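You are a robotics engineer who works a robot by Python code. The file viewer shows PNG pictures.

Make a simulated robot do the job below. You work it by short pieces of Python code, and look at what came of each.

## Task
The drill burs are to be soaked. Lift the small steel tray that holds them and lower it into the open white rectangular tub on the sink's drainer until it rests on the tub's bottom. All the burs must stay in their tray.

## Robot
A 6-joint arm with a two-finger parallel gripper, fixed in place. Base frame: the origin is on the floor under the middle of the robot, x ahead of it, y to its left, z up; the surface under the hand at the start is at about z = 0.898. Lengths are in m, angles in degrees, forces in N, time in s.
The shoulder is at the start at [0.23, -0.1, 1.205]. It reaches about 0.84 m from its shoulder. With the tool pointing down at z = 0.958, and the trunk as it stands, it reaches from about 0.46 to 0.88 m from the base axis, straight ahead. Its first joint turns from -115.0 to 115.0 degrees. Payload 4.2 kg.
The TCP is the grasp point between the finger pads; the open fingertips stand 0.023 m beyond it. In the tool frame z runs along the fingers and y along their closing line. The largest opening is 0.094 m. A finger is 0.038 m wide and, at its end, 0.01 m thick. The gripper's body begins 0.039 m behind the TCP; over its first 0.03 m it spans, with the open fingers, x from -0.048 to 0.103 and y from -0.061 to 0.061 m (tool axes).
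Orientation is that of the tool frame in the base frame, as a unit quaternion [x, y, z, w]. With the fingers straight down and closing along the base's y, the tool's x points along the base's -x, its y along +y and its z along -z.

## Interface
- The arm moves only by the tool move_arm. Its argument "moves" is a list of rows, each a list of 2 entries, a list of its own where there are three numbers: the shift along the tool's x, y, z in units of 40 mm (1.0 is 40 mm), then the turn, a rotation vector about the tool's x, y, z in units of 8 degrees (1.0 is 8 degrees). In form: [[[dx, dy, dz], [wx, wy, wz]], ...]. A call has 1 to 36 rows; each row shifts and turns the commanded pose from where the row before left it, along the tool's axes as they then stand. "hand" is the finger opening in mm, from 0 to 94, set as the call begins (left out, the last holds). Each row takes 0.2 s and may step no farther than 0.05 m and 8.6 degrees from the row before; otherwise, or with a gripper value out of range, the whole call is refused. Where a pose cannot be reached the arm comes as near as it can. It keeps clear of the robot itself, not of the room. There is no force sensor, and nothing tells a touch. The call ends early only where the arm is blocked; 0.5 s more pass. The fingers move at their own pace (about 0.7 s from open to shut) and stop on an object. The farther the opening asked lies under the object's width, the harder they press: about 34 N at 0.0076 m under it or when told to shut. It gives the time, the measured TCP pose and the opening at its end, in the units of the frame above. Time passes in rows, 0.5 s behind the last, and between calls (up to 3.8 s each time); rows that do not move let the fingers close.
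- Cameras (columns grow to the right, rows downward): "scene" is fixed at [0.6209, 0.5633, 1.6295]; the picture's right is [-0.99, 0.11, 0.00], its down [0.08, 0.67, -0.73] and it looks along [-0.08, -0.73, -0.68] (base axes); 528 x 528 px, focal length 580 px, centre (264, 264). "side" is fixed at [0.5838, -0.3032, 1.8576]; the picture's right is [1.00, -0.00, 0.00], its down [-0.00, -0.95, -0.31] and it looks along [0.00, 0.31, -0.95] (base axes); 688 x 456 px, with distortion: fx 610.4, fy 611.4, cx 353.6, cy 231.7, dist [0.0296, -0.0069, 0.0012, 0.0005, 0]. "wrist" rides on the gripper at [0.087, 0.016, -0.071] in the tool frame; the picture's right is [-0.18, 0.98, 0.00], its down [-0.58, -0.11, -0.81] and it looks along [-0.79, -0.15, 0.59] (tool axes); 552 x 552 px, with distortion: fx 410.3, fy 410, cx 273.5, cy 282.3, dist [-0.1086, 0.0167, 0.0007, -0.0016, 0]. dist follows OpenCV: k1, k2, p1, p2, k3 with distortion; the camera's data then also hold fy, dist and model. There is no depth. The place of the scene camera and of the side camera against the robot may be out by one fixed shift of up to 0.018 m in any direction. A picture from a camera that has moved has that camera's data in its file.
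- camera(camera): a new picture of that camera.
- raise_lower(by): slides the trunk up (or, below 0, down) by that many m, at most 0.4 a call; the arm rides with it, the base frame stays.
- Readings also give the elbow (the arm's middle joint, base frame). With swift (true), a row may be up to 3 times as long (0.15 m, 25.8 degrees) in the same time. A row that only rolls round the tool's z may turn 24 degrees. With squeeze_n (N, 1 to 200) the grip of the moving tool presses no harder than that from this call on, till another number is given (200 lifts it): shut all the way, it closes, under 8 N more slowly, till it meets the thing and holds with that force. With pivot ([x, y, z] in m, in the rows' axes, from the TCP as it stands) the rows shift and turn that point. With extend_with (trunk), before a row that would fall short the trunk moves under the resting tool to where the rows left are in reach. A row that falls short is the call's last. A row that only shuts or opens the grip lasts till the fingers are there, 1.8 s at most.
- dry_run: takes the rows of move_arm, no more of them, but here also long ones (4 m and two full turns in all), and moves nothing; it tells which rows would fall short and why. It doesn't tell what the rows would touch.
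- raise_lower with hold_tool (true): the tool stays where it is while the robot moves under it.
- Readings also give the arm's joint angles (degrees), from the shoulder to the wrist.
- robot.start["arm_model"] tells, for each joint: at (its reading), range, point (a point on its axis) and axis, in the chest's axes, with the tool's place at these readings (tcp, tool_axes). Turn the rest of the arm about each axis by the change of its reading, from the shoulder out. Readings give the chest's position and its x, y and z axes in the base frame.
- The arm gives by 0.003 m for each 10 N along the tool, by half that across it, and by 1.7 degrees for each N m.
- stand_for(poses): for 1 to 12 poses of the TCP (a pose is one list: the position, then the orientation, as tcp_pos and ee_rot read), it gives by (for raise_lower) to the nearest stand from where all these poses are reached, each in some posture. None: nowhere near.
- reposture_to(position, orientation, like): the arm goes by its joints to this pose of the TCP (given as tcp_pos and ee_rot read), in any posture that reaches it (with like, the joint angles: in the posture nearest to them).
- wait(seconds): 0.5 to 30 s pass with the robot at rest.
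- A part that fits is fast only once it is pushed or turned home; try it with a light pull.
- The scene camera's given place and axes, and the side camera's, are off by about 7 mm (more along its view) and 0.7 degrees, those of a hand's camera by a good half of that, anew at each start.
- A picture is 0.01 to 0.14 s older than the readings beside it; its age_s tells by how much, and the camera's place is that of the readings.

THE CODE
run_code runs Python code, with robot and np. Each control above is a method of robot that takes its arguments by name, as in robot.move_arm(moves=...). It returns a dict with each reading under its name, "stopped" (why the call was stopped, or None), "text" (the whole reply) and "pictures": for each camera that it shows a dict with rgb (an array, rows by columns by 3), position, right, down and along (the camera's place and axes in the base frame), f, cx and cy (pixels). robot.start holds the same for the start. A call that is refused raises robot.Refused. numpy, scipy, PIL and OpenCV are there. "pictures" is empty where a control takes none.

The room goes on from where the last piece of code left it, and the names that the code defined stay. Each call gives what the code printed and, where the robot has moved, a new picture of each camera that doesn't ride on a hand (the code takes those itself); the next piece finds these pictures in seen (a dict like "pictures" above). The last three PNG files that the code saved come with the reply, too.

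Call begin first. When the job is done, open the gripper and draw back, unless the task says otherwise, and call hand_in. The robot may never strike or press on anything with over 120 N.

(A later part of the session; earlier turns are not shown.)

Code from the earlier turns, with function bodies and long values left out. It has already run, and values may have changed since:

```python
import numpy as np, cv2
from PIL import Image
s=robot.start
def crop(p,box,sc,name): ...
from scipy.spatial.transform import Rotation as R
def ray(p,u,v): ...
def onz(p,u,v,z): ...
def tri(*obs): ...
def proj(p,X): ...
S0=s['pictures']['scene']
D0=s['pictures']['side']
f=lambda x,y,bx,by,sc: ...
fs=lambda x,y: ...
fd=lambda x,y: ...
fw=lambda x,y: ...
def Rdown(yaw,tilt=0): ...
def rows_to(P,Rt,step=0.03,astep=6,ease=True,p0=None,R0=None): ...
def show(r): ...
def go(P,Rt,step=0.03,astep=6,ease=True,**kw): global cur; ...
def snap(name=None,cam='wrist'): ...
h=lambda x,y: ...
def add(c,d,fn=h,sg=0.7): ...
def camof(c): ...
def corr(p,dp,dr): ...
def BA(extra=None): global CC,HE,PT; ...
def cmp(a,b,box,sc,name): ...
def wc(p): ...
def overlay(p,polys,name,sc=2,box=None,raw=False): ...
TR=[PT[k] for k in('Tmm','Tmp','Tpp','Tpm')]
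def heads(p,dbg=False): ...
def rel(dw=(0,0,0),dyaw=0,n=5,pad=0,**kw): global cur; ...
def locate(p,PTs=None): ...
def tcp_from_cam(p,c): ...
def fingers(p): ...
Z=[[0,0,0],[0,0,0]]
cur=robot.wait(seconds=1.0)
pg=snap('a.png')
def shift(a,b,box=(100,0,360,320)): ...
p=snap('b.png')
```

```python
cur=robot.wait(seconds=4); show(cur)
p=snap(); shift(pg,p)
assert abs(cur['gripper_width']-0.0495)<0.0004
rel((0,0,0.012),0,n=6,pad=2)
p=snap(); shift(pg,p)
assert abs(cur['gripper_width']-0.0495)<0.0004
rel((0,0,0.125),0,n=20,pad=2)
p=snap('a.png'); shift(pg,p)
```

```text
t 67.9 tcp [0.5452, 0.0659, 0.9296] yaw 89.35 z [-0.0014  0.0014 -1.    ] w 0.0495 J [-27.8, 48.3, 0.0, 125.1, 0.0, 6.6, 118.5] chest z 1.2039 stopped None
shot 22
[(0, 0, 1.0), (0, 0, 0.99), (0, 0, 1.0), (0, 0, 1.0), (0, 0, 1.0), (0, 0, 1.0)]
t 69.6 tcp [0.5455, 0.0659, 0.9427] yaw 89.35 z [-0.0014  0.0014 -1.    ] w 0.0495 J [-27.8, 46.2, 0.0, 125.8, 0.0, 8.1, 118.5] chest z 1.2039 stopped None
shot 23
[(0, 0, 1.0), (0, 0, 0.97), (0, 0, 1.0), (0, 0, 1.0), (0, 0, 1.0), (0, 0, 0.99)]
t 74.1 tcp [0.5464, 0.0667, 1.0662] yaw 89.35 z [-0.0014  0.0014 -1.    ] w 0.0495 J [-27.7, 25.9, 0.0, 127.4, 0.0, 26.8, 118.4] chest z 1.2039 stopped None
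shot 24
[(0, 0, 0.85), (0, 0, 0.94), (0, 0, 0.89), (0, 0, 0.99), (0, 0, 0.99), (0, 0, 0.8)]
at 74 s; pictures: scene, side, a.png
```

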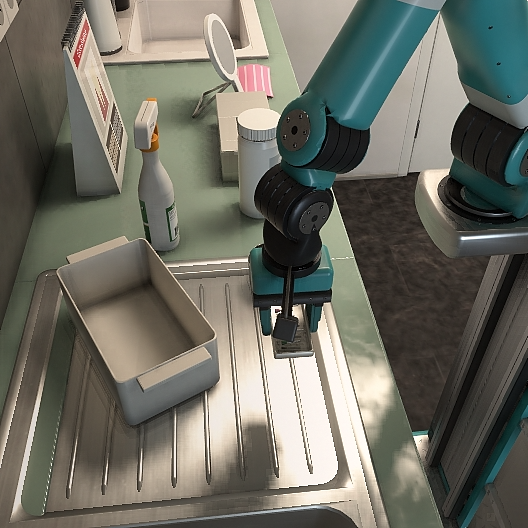

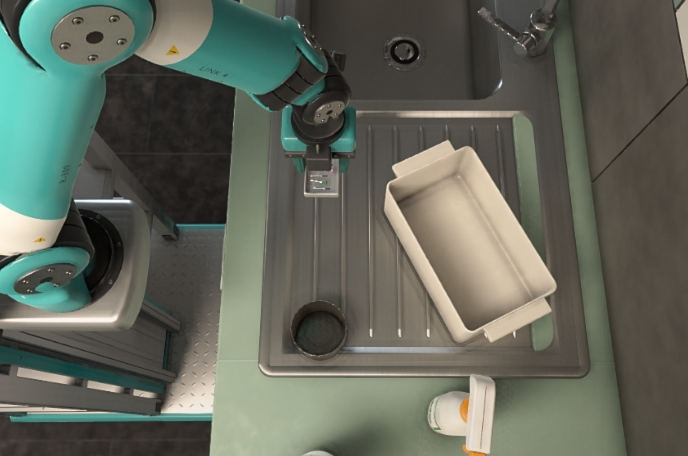

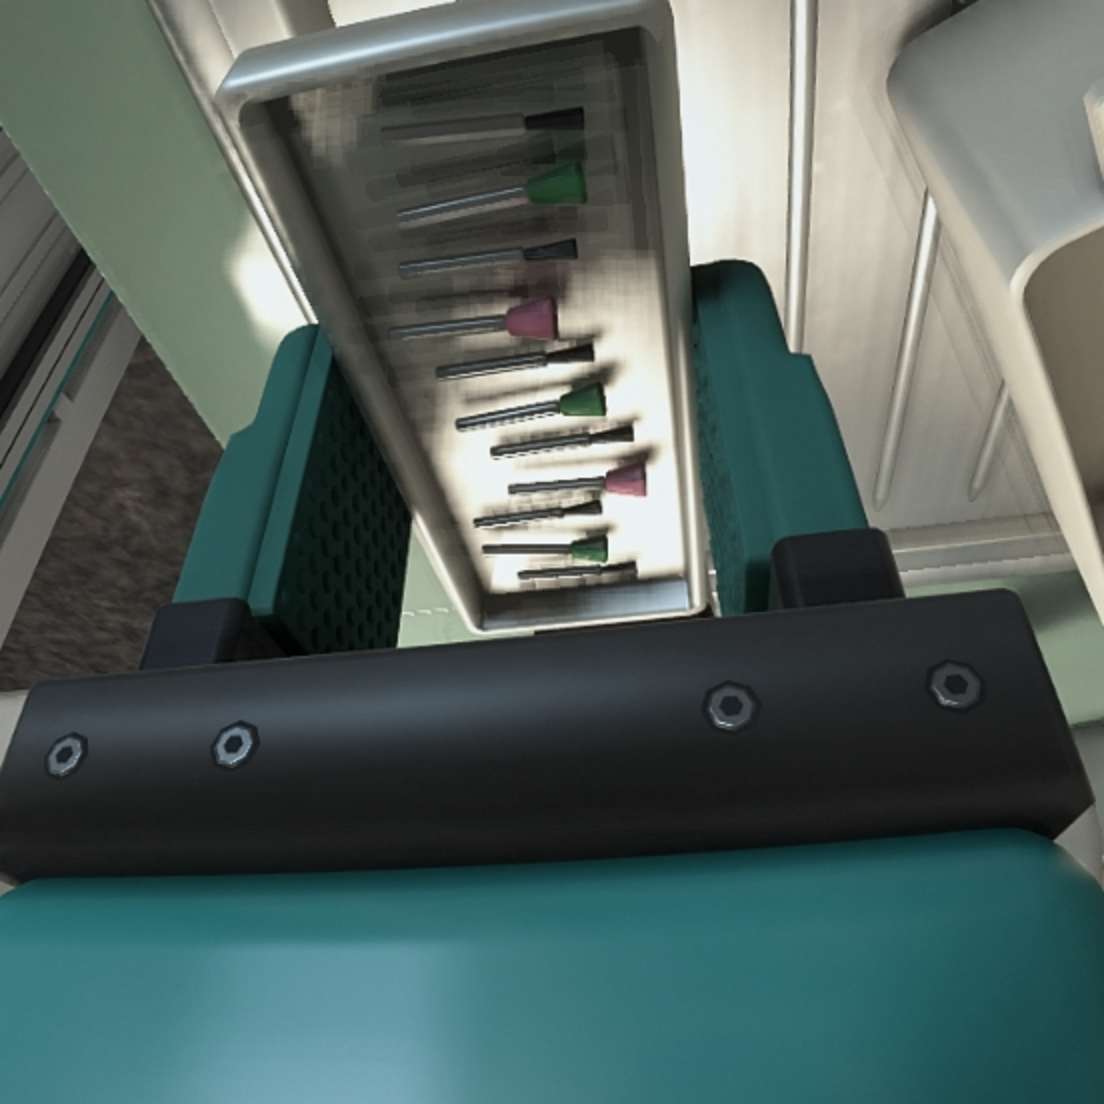

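```python
RIM=[PT[k] for k in('Rmm','Rmp','Rpp','Rpm')]
ctr=np.mean(RIM,0); ax=np.array([np.cos(np.radians(116.4)),np.sin(np.radians(116.4)),0])
tgt=ctr-0.021*ax; print(ctr,tgt)
print(robot.dry_run(moves=rows_to([tgt[0],tgt[1],0.925],Rdown(116.4)))['text'])
go([tgt[0],tgt[1],1.067],Rdown(116.4),step=0.012)
cur=robot.move_arm(moves=[Z]*2); show(cur)
p=snap(); shift(pg,p)
overlay(p,[(RIM,(255,0,0))],'a.png')
```

```text
[ 0.7606 -0.0335  1.0051] [ 0.7699 -0.0523  1.0051]
every row is in reach
t 81.2 tcp [0.7696, -0.0524, 1.0672] yaw 116.15 z [ 0.0038  0.0023 -1.    ] w 0.0495 J [-5.1, 47.0, 0.0, 83.3, -0.1, 49.5, 68.9] chest z 1.2039 stopped None
t 81.7 tcp [0.7697, -0.0524, 1.0673] yaw 116.15 z [ 0.0049  0.004  -1.    ] w 0.0495 J [-5.1, 47.0, 0.0, 83.3, -0.1, 49.5, 68.9] chest z 1.2039 stopped None
shot 25
[(11, 4, 0.84), (3, 13, 0.71), (1, 0, 0.58), (0, 0, 0.87), (-4, -6, 0.79), (-1, 0, 0.88)]
at 82 s; pictures: scene, side, a.png
```

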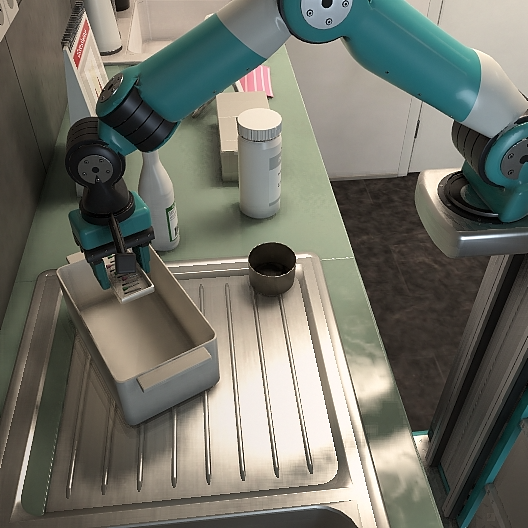

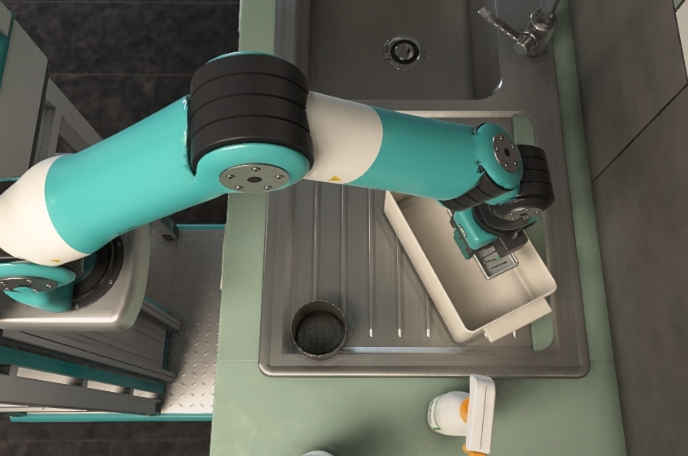

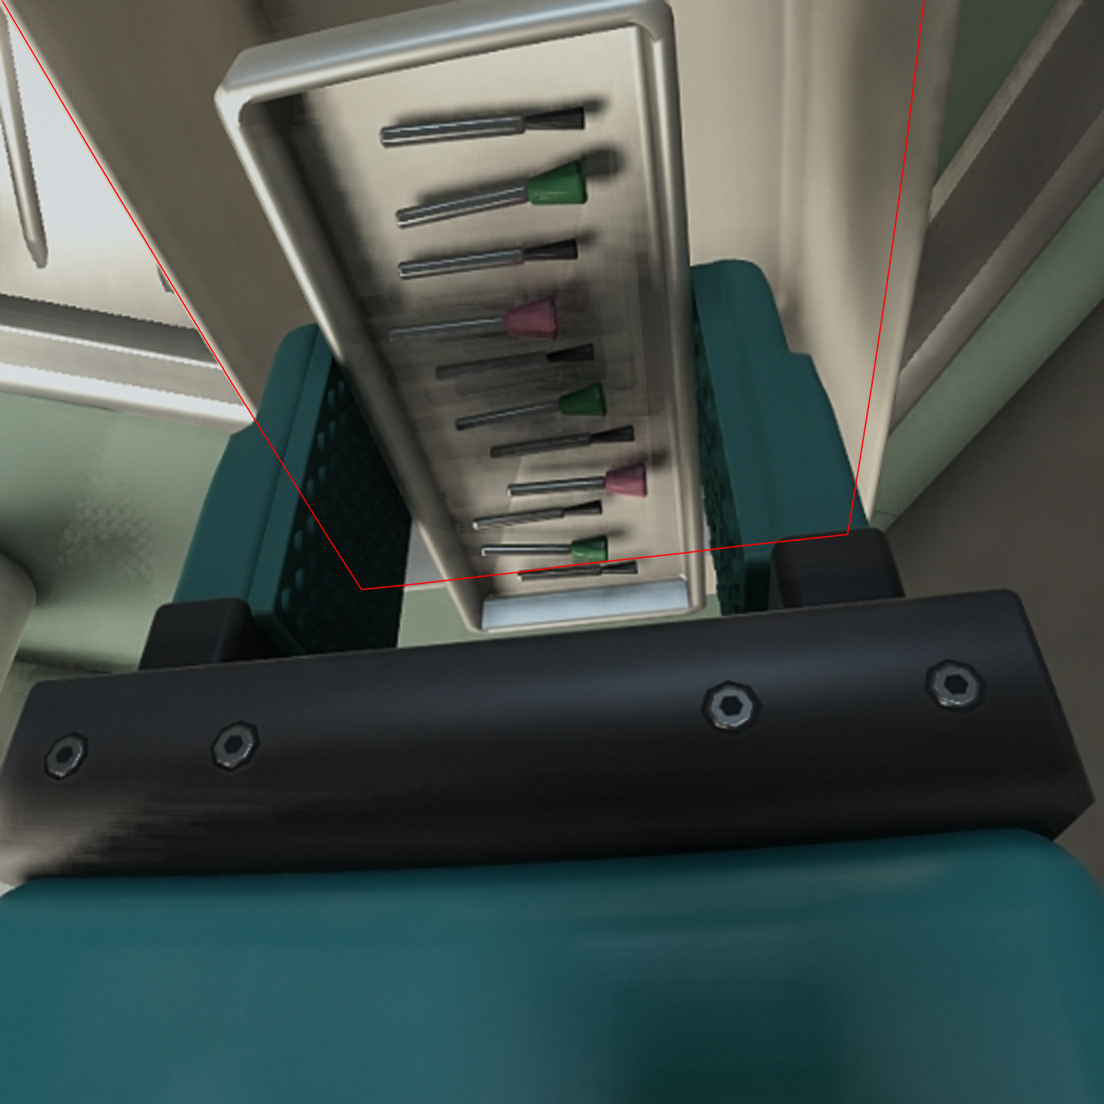

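```python
rel((0.001,0.0005,-0.06),0.2,n=12,pad=2)
p=snap(); overlay(p,[(RIM,(255,0,0))],'a.png')
rel((0,0,-0.04),0,n=10,pad=2)
p=snap(); overlay(p,[(RIM,(255,0,0))],'b.png')
q=snap(cam='scene'); cmp(S0,q,(40,200,240,440),3,'c.png')
```

```text
t 84.6 tcp [0.7705, -0.0521, 1.0068] yaw 116.75 z [ 0.0028  0.0007 -1.    ] w 0.0495 J [-5.1, 53.4, 0.0, 83.2, -0.1, 43.2, 68.4] chest z 1.2039 stopped None
shot 26
code11:13: RuntimeWarning: invalid value encountered in cast
  cv2.polylines(im,[np.round(uv).astype(np.int32)],True,col,1,cv2.LINE_AA)
t 87.1 tcp [0.7703, -0.052, 0.9666] yaw 116.75 z [ 0.0028  0.0007 -1.    ] w 0.0495 J [-5.0, 58.0, 0.0, 82.3, -0.1, 39.5, 68.3] chest z 1.2039 stopped None
shot 27
at 87 s; pictures: scene, side, a.png, b.png, c.png
```

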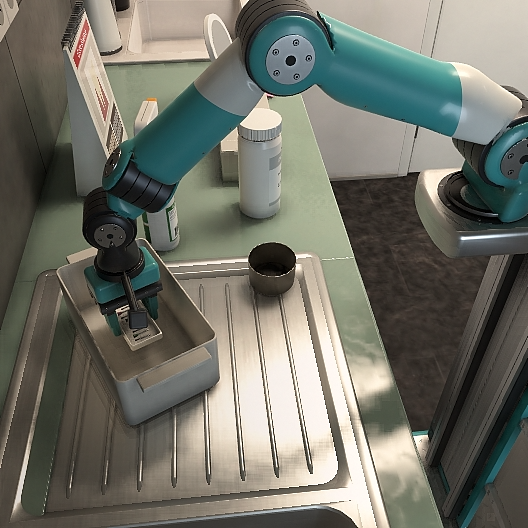

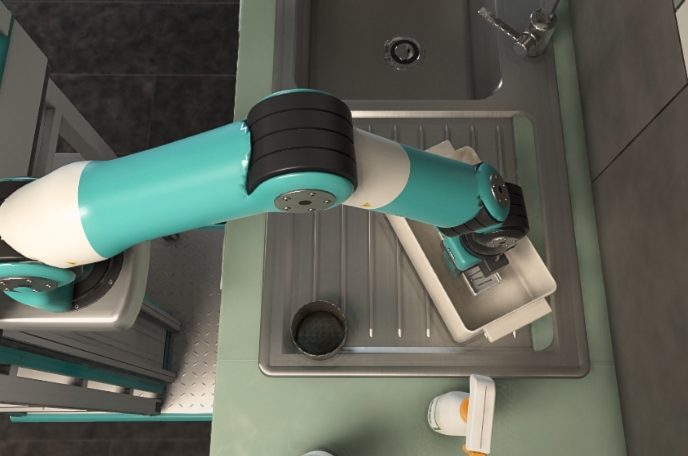

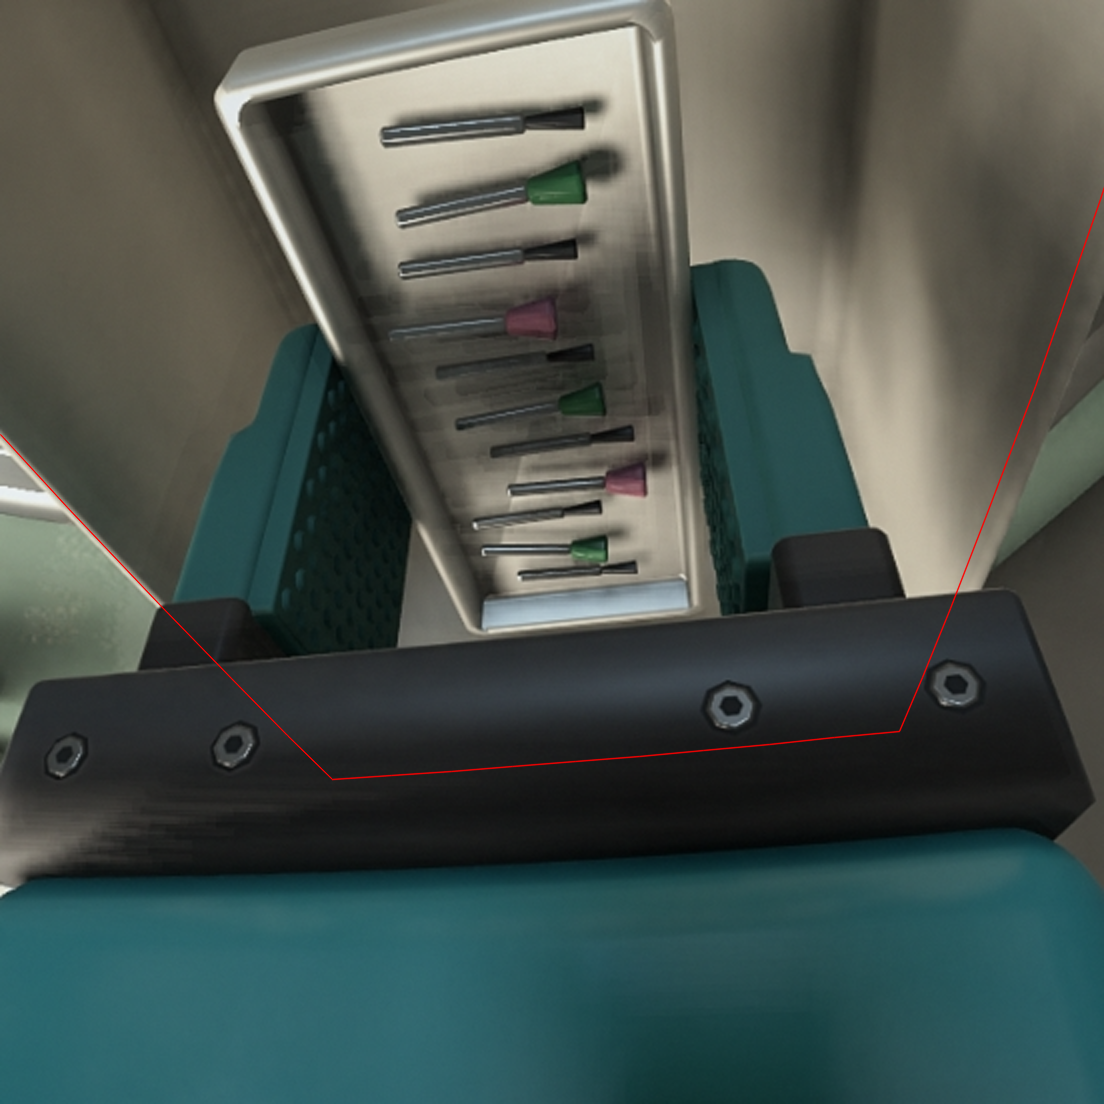

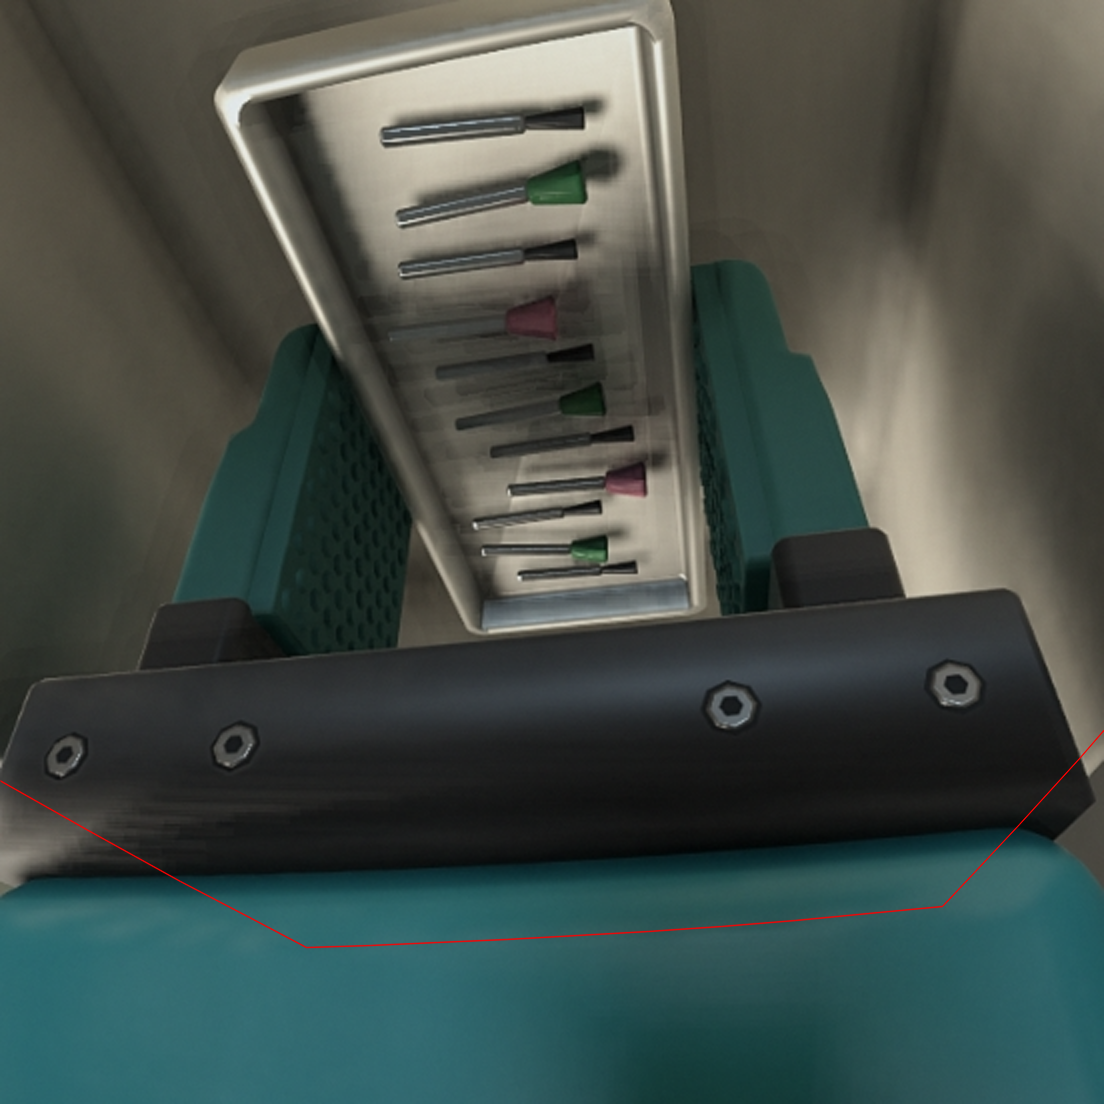

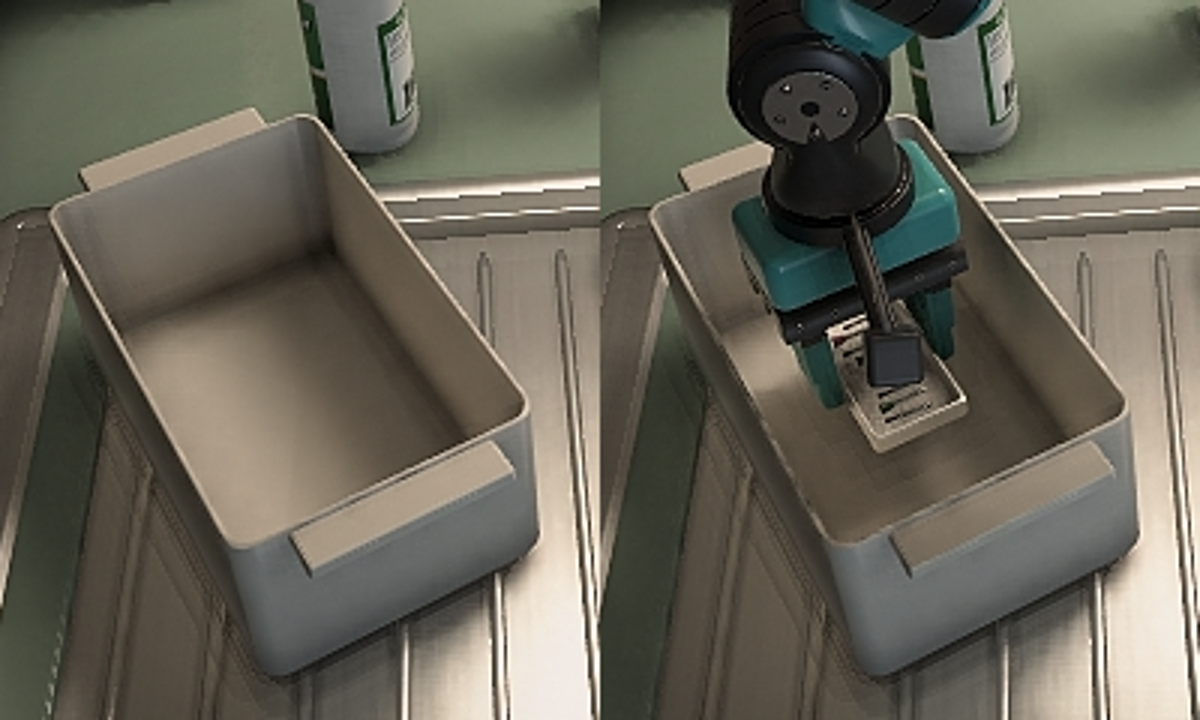

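```python
AM=s['arm_model']
def fk(r):
    P=np.array(AM['tcp']);J=r['joint angles']
    for i in range(6,-1,-1):
        a=np.array(AM['axis'][i])
        if np.linalg.norm(a)<.5: continue
        Ri=R.from_rotvec(a/np.linalg.norm(a)*np.radians(J[i]-AM['at'][i]));o=np.array(AM['point'][i]);P=o+Ri.apply(P-o)
    return P+np.array(r['chest position'])
def g(x): return cv2.cvtColor(x['rgb'],cv2.COLOR_RGB2GRAY).astype(np.float32)
def trk(a,b,box,m=12,up=8):
    x0,y0,x1,y1=box
    T=cv2.resize(g(a)[y0:y1,x0:x1],None,fx=up,fy=up,interpolation=cv2.INTER_CUBIC)
    I=cv2.resize(g(b)[y0-m:y1+m,x0-m:x1+m],None,fx=up,fy=up,interpolation=cv2.INTER_CUBIC)
    _,v,_,l=cv2.minMaxLoc(cv2.matchTemplate(I,T,cv2.TM_CCOEFF_NORMED)); return (l[0]/up-m,l[1]/up-m,round(v,2))
zc=0.9668
print(fk(cur))
rel((0,0,-0.022),0,n=7,pad=2); zc-=0.022
pr=snap(); sr=snap(cam='scene'); dr=snap(cam='side'); print(zc,fk(cur),cur['elbow'])
def step(dz):
    global zc,p
    rel((0,0,-dz),0,n=3,pad=3); zc-=dz
    p=snap(); q=snap(cam='scene')
    print('  cmd %.4f'%zc,'fk',fk(cur),'elb',cur['elbow'][2],'camz %.4f'%tcp_from_cam(p,wc(p))[0][2],'scene',trk(sr,q,(100,232,128,262),m=16),'tray',trk(pr,p,(105,35,140,70),m=6),trk(pr,p,(230,295,350,320),m=6))
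for i in range(4): step(0.003)
Image.fromarray(p['rgb']).resize((1104,1104),Image.BICUBIC).save('a.png')
```

```text
[ 0.7714 -0.0522  0.9659]
t 89.0 tcp [0.7715, -0.0526, 0.9457] yaw 116.75 z [ 0.0028  0.0007 -1.    ] w 0.0495 J [-5.0, 60.7, 0.0, 81.5, -0.1, 37.6, 68.3] chest z 1.2039 stopped None
shot 28
0.9448 [ 0.7711 -0.0522  0.9435] [0.5497, -0.0721, 1.3447]
t 90.3 tcp [0.7713, -0.0512, 0.9416] yaw 116.75 z [ 0.0028  0.0007 -1.    ] w 0.0495 J [-5.1, 61.1, 0.0, 81.3, -0.1, 37.4, 68.4] chest z 1.2039 stopped None
shot 29
  cmd 0.9418 fk [ 0.7712 -0.0512  0.9405] elb 1.3428 camz 0.9412 scene (0.125, 2.25, 0.88) tray (0.0, 0.0, 1.0) (0.0, 0.0, 1.0)
t 91.6 tcp [0.7704, -0.0515, 0.9381] yaw 116.75 z [ 0.0028  0.0007 -1.    ] w 0.0495 J [-5.1, 61.5, 0.0, 81.1, -0.1, 37.2, 68.4] chest z 1.2039 stopped None
shot 30
  cmd 0.9388 fk [ 0.7713 -0.0512  0.9374] elb 1.3405 camz 0.9386 scene (0.625, 4.0, 0.89) tray (0.0, 0.0, 0.99) (0.0, 0.0, 0.99)
t 92.9 tcp [0.7709, -0.0504, 0.9362] yaw 116.75 z [ 0.0028  0.0007 -1.    ] w 0.0495 J [-5.1, 61.9, 0.0, 80.8, -0.1, 37.1, 68.5] chest z 1.2039 stopped None
shot 31
  cmd 0.9358 fk [ 0.7719 -0.0511  0.9348] elb 1.3376 camz 0.9358 scene (0.875, 6.0, 0.91) tray (-0.125, 0.0, 0.98) (0.125, 0.0, 0.97)
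t 94.2 tcp [0.7708, -0.0509, 0.9323] yaw 116.75 z [ 0.0028  0.0007 -1.    ] w 0.0495 J [-5.1, 62.2, 0.0, 80.9, -0.1, 36.7, 68.5] chest z 1.2039 stopped None
shot 32
  cmd 0.9328 fk [ 0.771  -0.0513  0.9316] elb 1.3339 camz 0.9326 scene (1.75, 7.5, 0.82) tray (-0.125, -0.125, 0.94) (0.125, 0.125, 0.94)
at 94 s; pictures: scene, side, a.png
```

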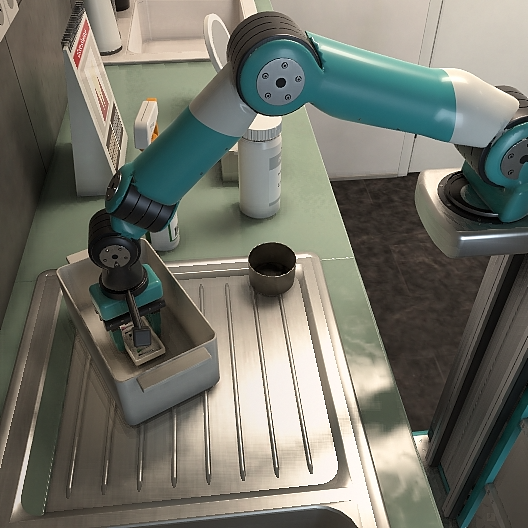

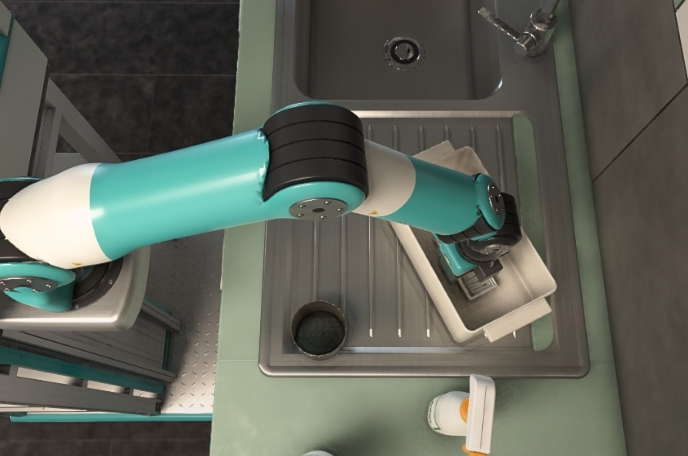

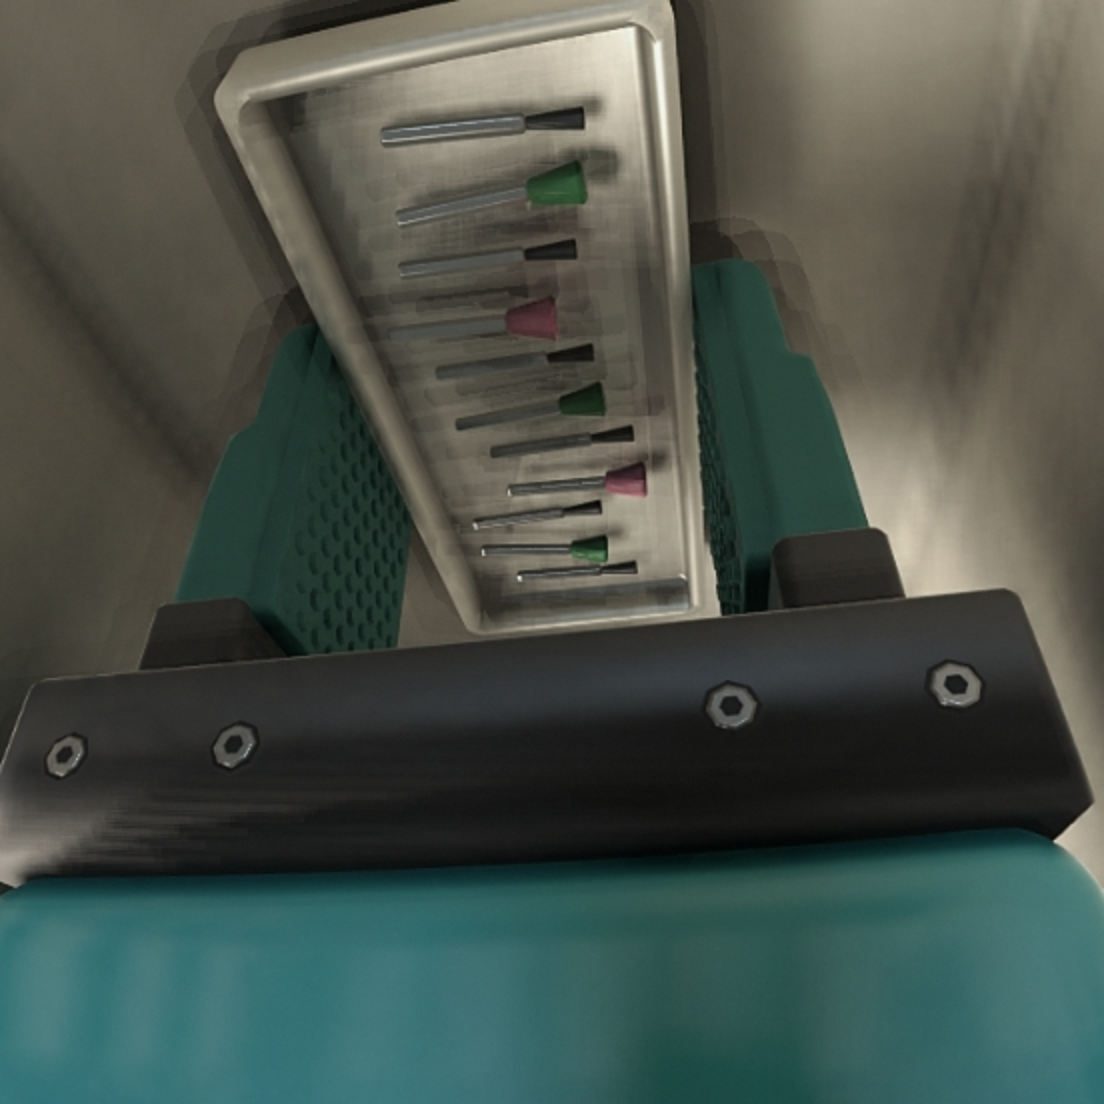

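```python
pr=snap(); sr=snap(cam='scene'); dr=snap(cam='side')
def step(dz):
    global zc,p,q
    rel((0,0,-dz),0,n=3,pad=3); zc-=dz
    p=snap(); q=snap(cam='scene')
    print('  cmd %.4f'%zc,'fk',fk(cur),'camz %.4f'%tcp_from_cam(p,wc(p))[0][2],'scene wrist',trk(sr,q,(102,243,130,270),m=10),'body',trk(sr,q,(100,290,160,320),m=10),'tray',trk(sr,q,(134,350,166,368),m=10),'tub',trk(sr,q,(112,368,160,398),m=4),'inhand',trk(pr,p,(105,35,140,70),m=6),trk(pr,p,(230,295,350,320),m=6))
for i in range(4): step(0.002)
Image.fromarray(p['rgb']).resize((1104,1104),Image.BICUBIC).save('a.png')
cmp(sr,q,(85,270,195,390),5,'b.png')
```

```text
shot 33
t 95.5 tcp [0.77, -0.0514, 0.9312] yaw 116.75 z [ 0.0028  0.0007 -1.    ] w 0.0495 J [-5.1, 62.5, 0.0, 80.8, -0.1, 36.6, 68.4] chest z 1.2039 stopped None
shot 34
  cmd 0.9308 fk [ 0.7706 -0.0513  0.9291] camz 0.9308 scene wrist (0.25, 1.0, 0.91) body (0.125, 0.875, 0.97) tray (-0.125, 0.75, 0.92) tub (0.0, 0.0, 0.97) inhand (0.0, 0.0, 1.0) (0.0, 0.0, 1.0)
t 96.8 tcp [0.7706, -0.0513, 0.9288] yaw 116.75 z [ 0.0028  0.0007 -1.    ] w 0.0495 J [-5.1, 62.8, 0.0, 80.4, -0.1, 36.6, 68.4] chest z 1.2039 stopped None
shot 35
  cmd 0.9288 fk [ 0.7719 -0.0512  0.9278] camz 0.9285 scene wrist (0.0, 2.125, 0.9) body (0.0, 1.875, 0.97) tray (-0.25, 1.375, 0.81) tub (0.0, -0.125, 0.97) inhand (0.0, 0.0, 0.99) (0.0, 0.0, 0.99)
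t 98.1 tcp [0.7712, -0.0515, 0.9273] yaw 116.75 z [ 0.0028  0.0007 -1.    ] w 0.0495 J [-5.1, 62.9, 0.0, 80.5, -0.1, 36.4, 68.4] chest z 1.2039 stopped None
shot 36
  cmd 0.9268 fk [ 0.7714 -0.0512  0.9265] camz 0.9277 scene wrist (0.5, 2.875, 0.88) body (0.25, 2.125, 0.95) tray (0.0, 1.75, 0.74) tub (0.0, -0.125, 0.95) inhand (0.0, 0.0, 0.99) (0.125, 0.0, 0.99)
t 99.4 tcp [0.7712, -0.0515, 0.926] yaw 116.66 z [ 0.0062 -0.0014 -1.    ] w 0.0495 J [-5.2, 63.0, 0.0, 80.6, 0.1, 36.1, 68.4] chest z 1.2039 stopped None
shot 37
  cmd 0.9248 fk [ 0.771  -0.0511  0.9251] camz 0.9266 scene wrist (0.875, 3.5, 0.79) body (0.375, 2.625, 0.93) tray (0.125, 2.0, 0.66) tub (0.0, -0.125, 0.93) inhand (0.0, 0.0, 0.99) (0.125, 0.0, 0.99)
at 99 s; pictures: scene, side, a.png, b.png
```

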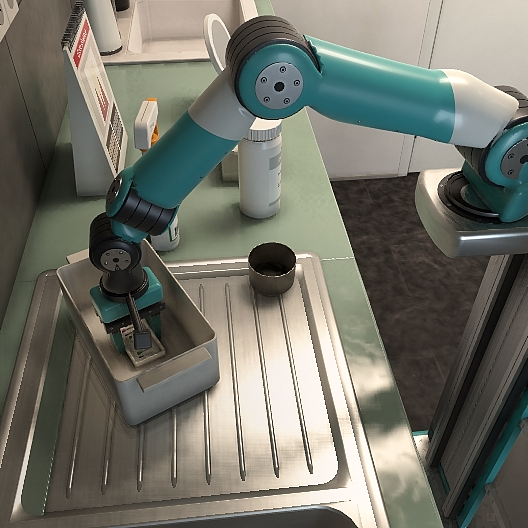

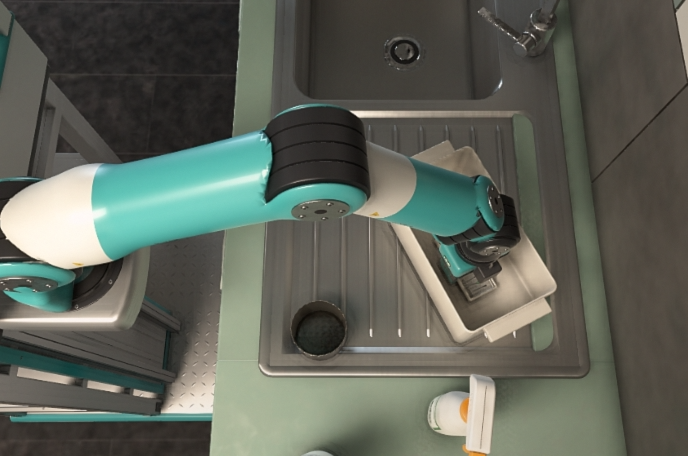

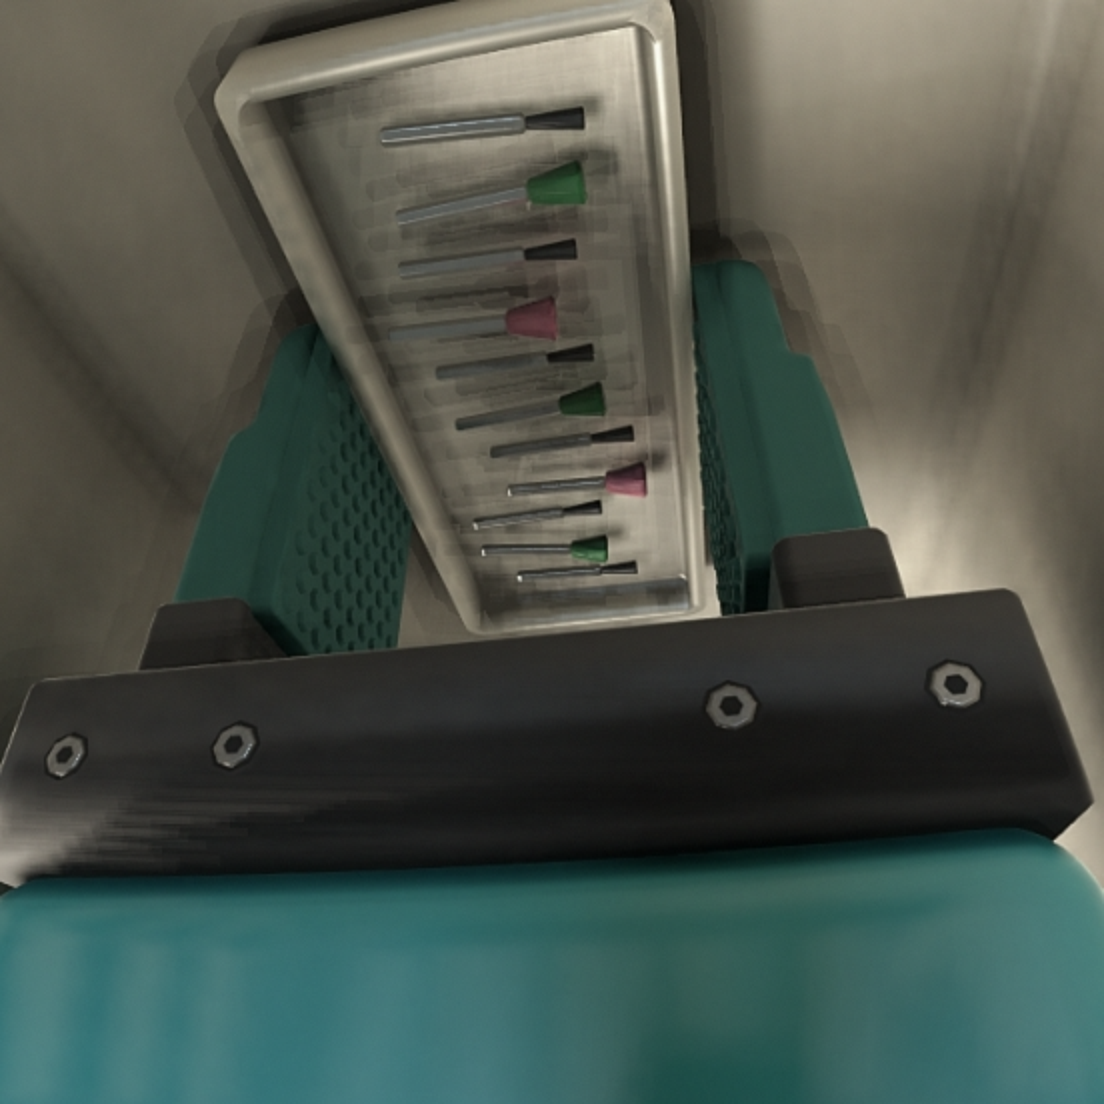

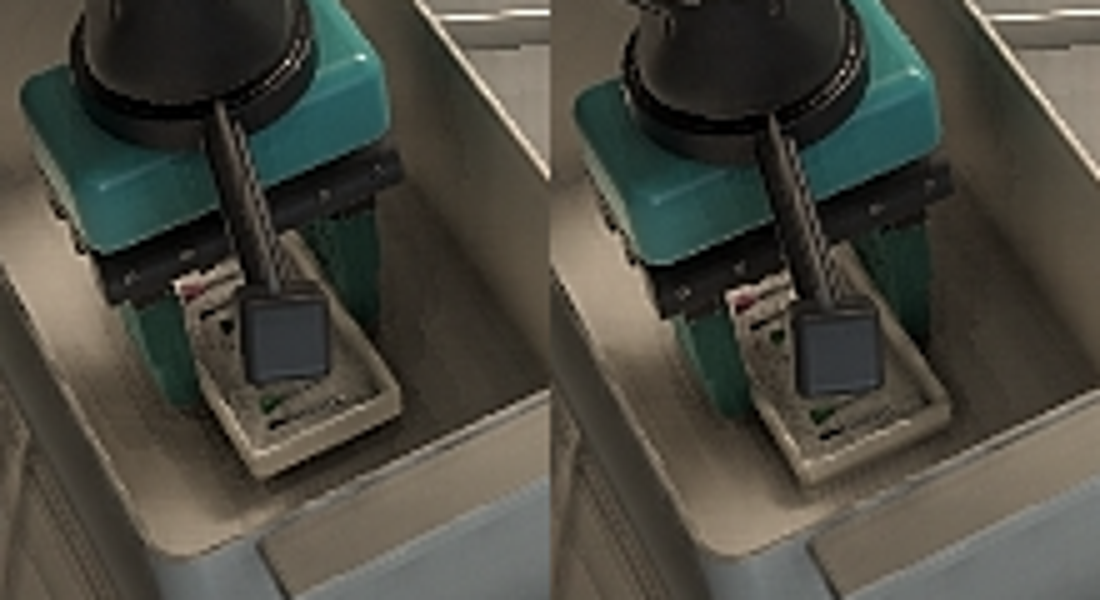

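```python
q0=q
step(0.0015)
print(trk(q0,q,(134,352,166,370),m=4),trk(q0,q,(100,292,160,322),m=4),trk(q0,q,(102,246,130,273),m=4))
cmp(q0,q,(85,270,195,390),5,'b.png')
```

```text
t 100.7 tcp [0.7708, -0.0515, 0.926] yaw 116.56 z [ 0.0072  0.0002 -1.    ] w 0.0495 J [-5.1, 62.9, 0.0, 80.7, 0.1, 35.9, 68.4] chest z 1.204 stopped None
shot 38
  cmd 0.9233 fk [ 0.7714 -0.052   0.9258] camz 0.9263 scene wrist (1.25, 3.25, 0.84) body (0.875, 2.75, 0.96) tray (0.5, 2.0, 0.66) tub (0.0, -0.25, 0.93) inhand (0.0, 0.0, 0.99) (0.125, 0.0, 0.99)
(0.25, 0.0, 0.96) (0.375, -0.125, 0.95) (0.5, 0.0, 0.92)
at 101 s; pictures: scene, side, b.png
```

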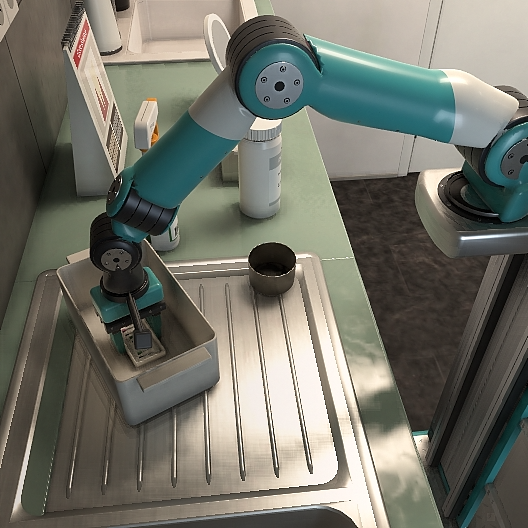

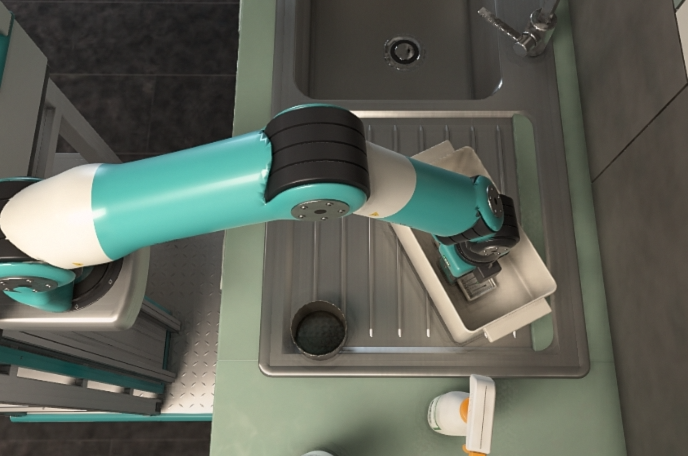

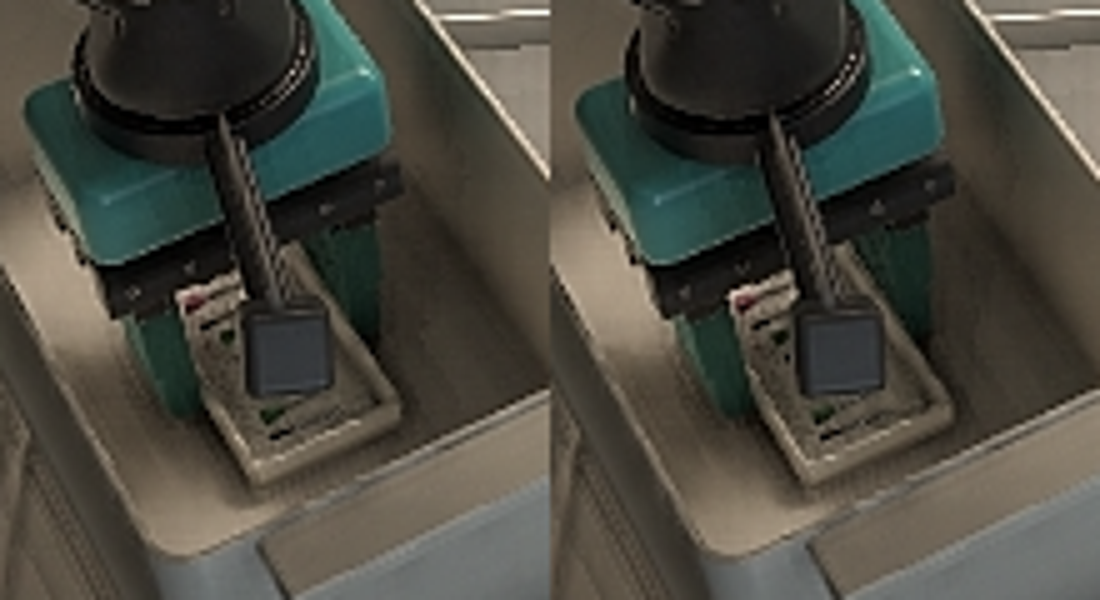

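```python
step(-0.002)
p0_=p
cur=robot.move_arm(moves=[Z]*5,hand=62); show(cur)
p=snap('a.png'); print(trk(p0_,p,(105,35,140,70),m=6),trk(p0_,p,(230,295,340,318),m=6))
```

```text
t 102.0 tcp [0.7707, -0.0517, 0.9265] yaw 116.81 z [ 0.0051 -0.0031 -1.    ] w 0.0495 J [-5.1, 62.9, 0.0, 80.7, 0.1, 36.1, 68.4] chest z 1.2039 stopped None
shot 39
  cmd 0.9253 fk [ 0.7709 -0.0519  0.9257] camz 0.9274 scene wrist (1.125, 3.25, 0.87) body (1.0, 2.625, 0.96) tray (0.625, 1.875, 0.69) tub (0.125, -0.125, 0.93) inhand (0.0, 0.0, 0.99) (0.125, 0.0, 0.99)
t 103.4 tcp [0.771, -0.0518, 0.926] yaw 116.66 z [ 0.0055  0.0013 -1.    ] w 0.0617 J [-5.1, 63.0, 0.0, 80.7, 0.1, 35.9, 68.4] chest z 1.2039 stopped None
shot 40
(0.0, -0.5, 0.99) (0.375, 0.125, 0.99)
at 103 s; pictures: scene, side, a.png
```

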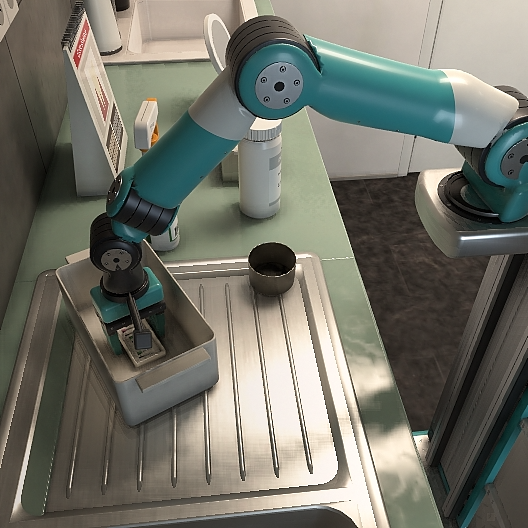

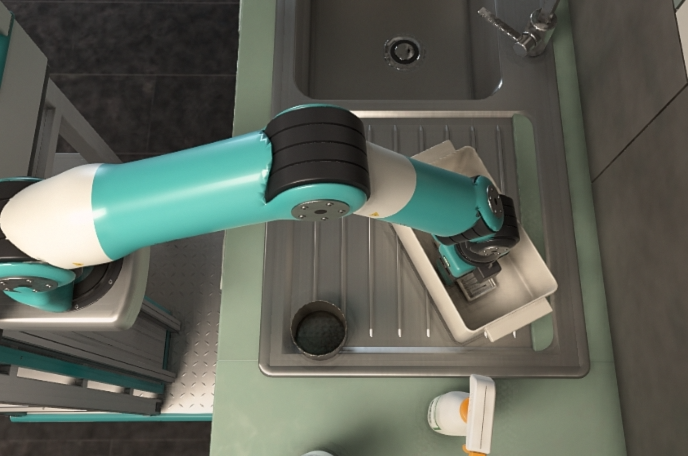

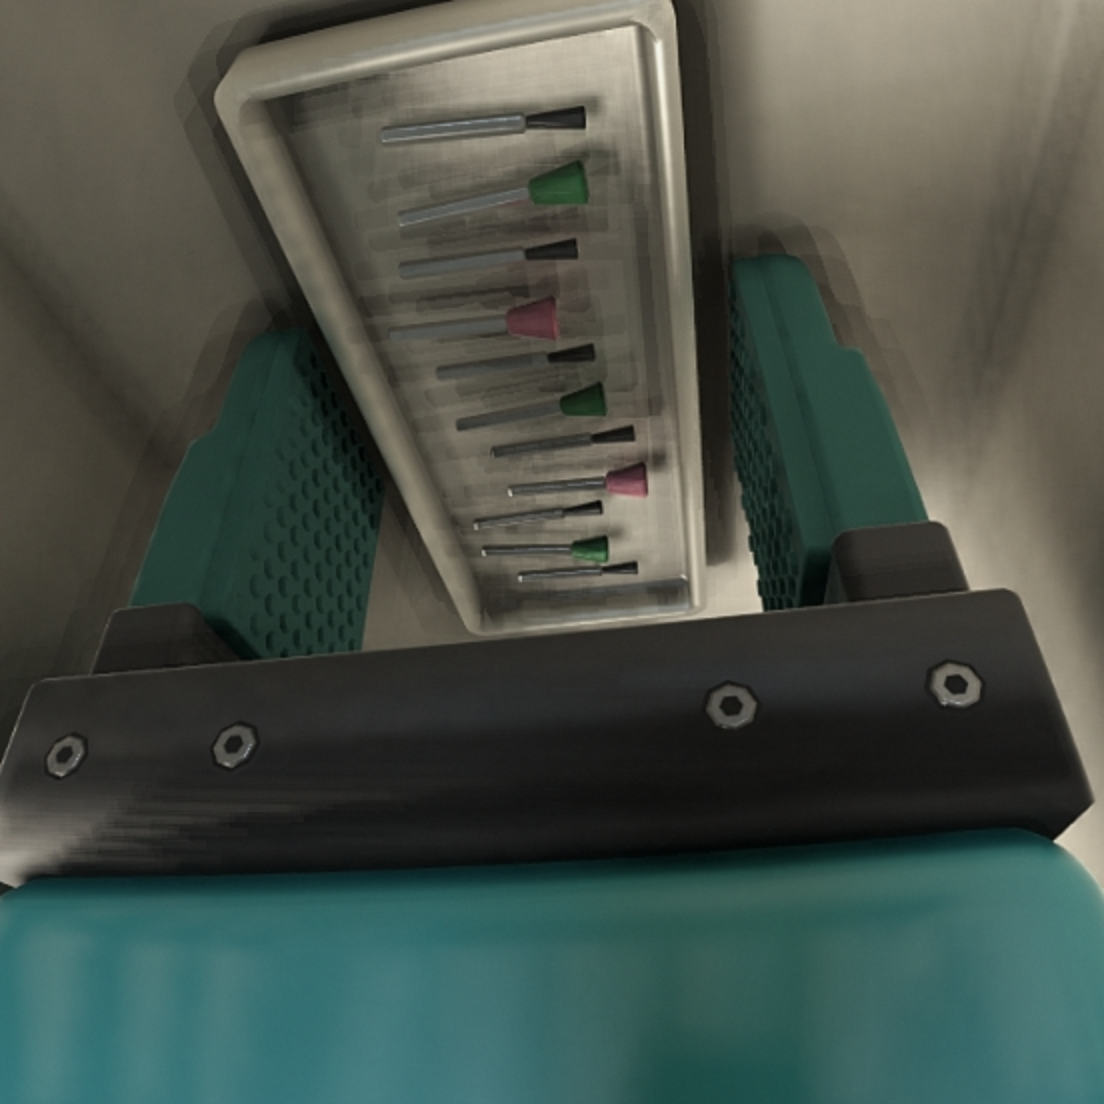

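```python
rel((0,0,0.025),0,n=6,pad=1)
rel((0,0,0.14),0,n=12,pad=1)
go([0.725,0.04,1.14],Rdown(116.4),hand=94)
p=snap('a.png')
go([0.52,0.085,1.22],Rdown(116.4))
cur=robot.wait(seconds=2); show(cur)
q=snap(cam='scene'); d=snap(cam='side')
cmp(S0,q,(40,200,320,440),2,'b.png'); cmp(D0,d,(370,125,570,355),3,'c.png')
print('tub handles',trk(D0,d,(388,138,460,182),m=6),trk(D0,d,(478,295,556,345),m=6),'cup',trk(D0,d,(288,298,350,362),m=6),'spray',trk(D0,d,(425,378,500,440),m=6))
```

```text
t 104.9 tcp [0.7687, -0.0515, 0.9513] yaw 116.66 z [ 0.0062 -0.0014 -1.    ] w 0.0613 J [-5.2, 59.9, 0.0, 81.9, 0.1, 37.9, 68.4] chest z 1.2039 stopped None
t 107.7 tcp [0.7703, -0.0527, 1.0904] yaw 116.66 z [ 0.0062 -0.0014 -1.    ] w 0.0613 J [-5.1, 45.0, 0.0, 82.4, 0.1, 52.4, 68.3] chest z 1.2039 stopped None
t 109.3 tcp [0.7254, 0.0403, 1.14] yaw 116.66 z [-0.0062  0.0014 -1.    ] w 0.0937 J [-15.8, 37.0, 0.0, 87.4, 0.0, 55.8, 79.1] chest z 1.2039 stopped None
shot 41
t 112.3 tcp [0.5202, 0.0871, 1.2186] yaw 116.30 z [-0.0017  0.0011 -1.    ] w 0.0937 J [-32.6, 5.9, 0.0, 120.1, 0.0, 53.9, 96.4] chest z 1.2039 stopped None
t 114.3 tcp [0.5204, 0.0871, 1.2185] yaw 116.30 z [-0.0017  0.0011 -1.    ] w 0.0937 J [-32.6, 5.9, 0.0, 120.1, 0.0, 53.9, 96.4] chest z 1.2039 stopped None
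tub handles (0.75, -0.25, 1.0) (0.375, -0.125, 0.97) cup (0.0, 0.0, 1.0) spray (0.0, 0.0, 1.0)
at 114 s; pictures: scene, side, a.png, b.png, c.png
```

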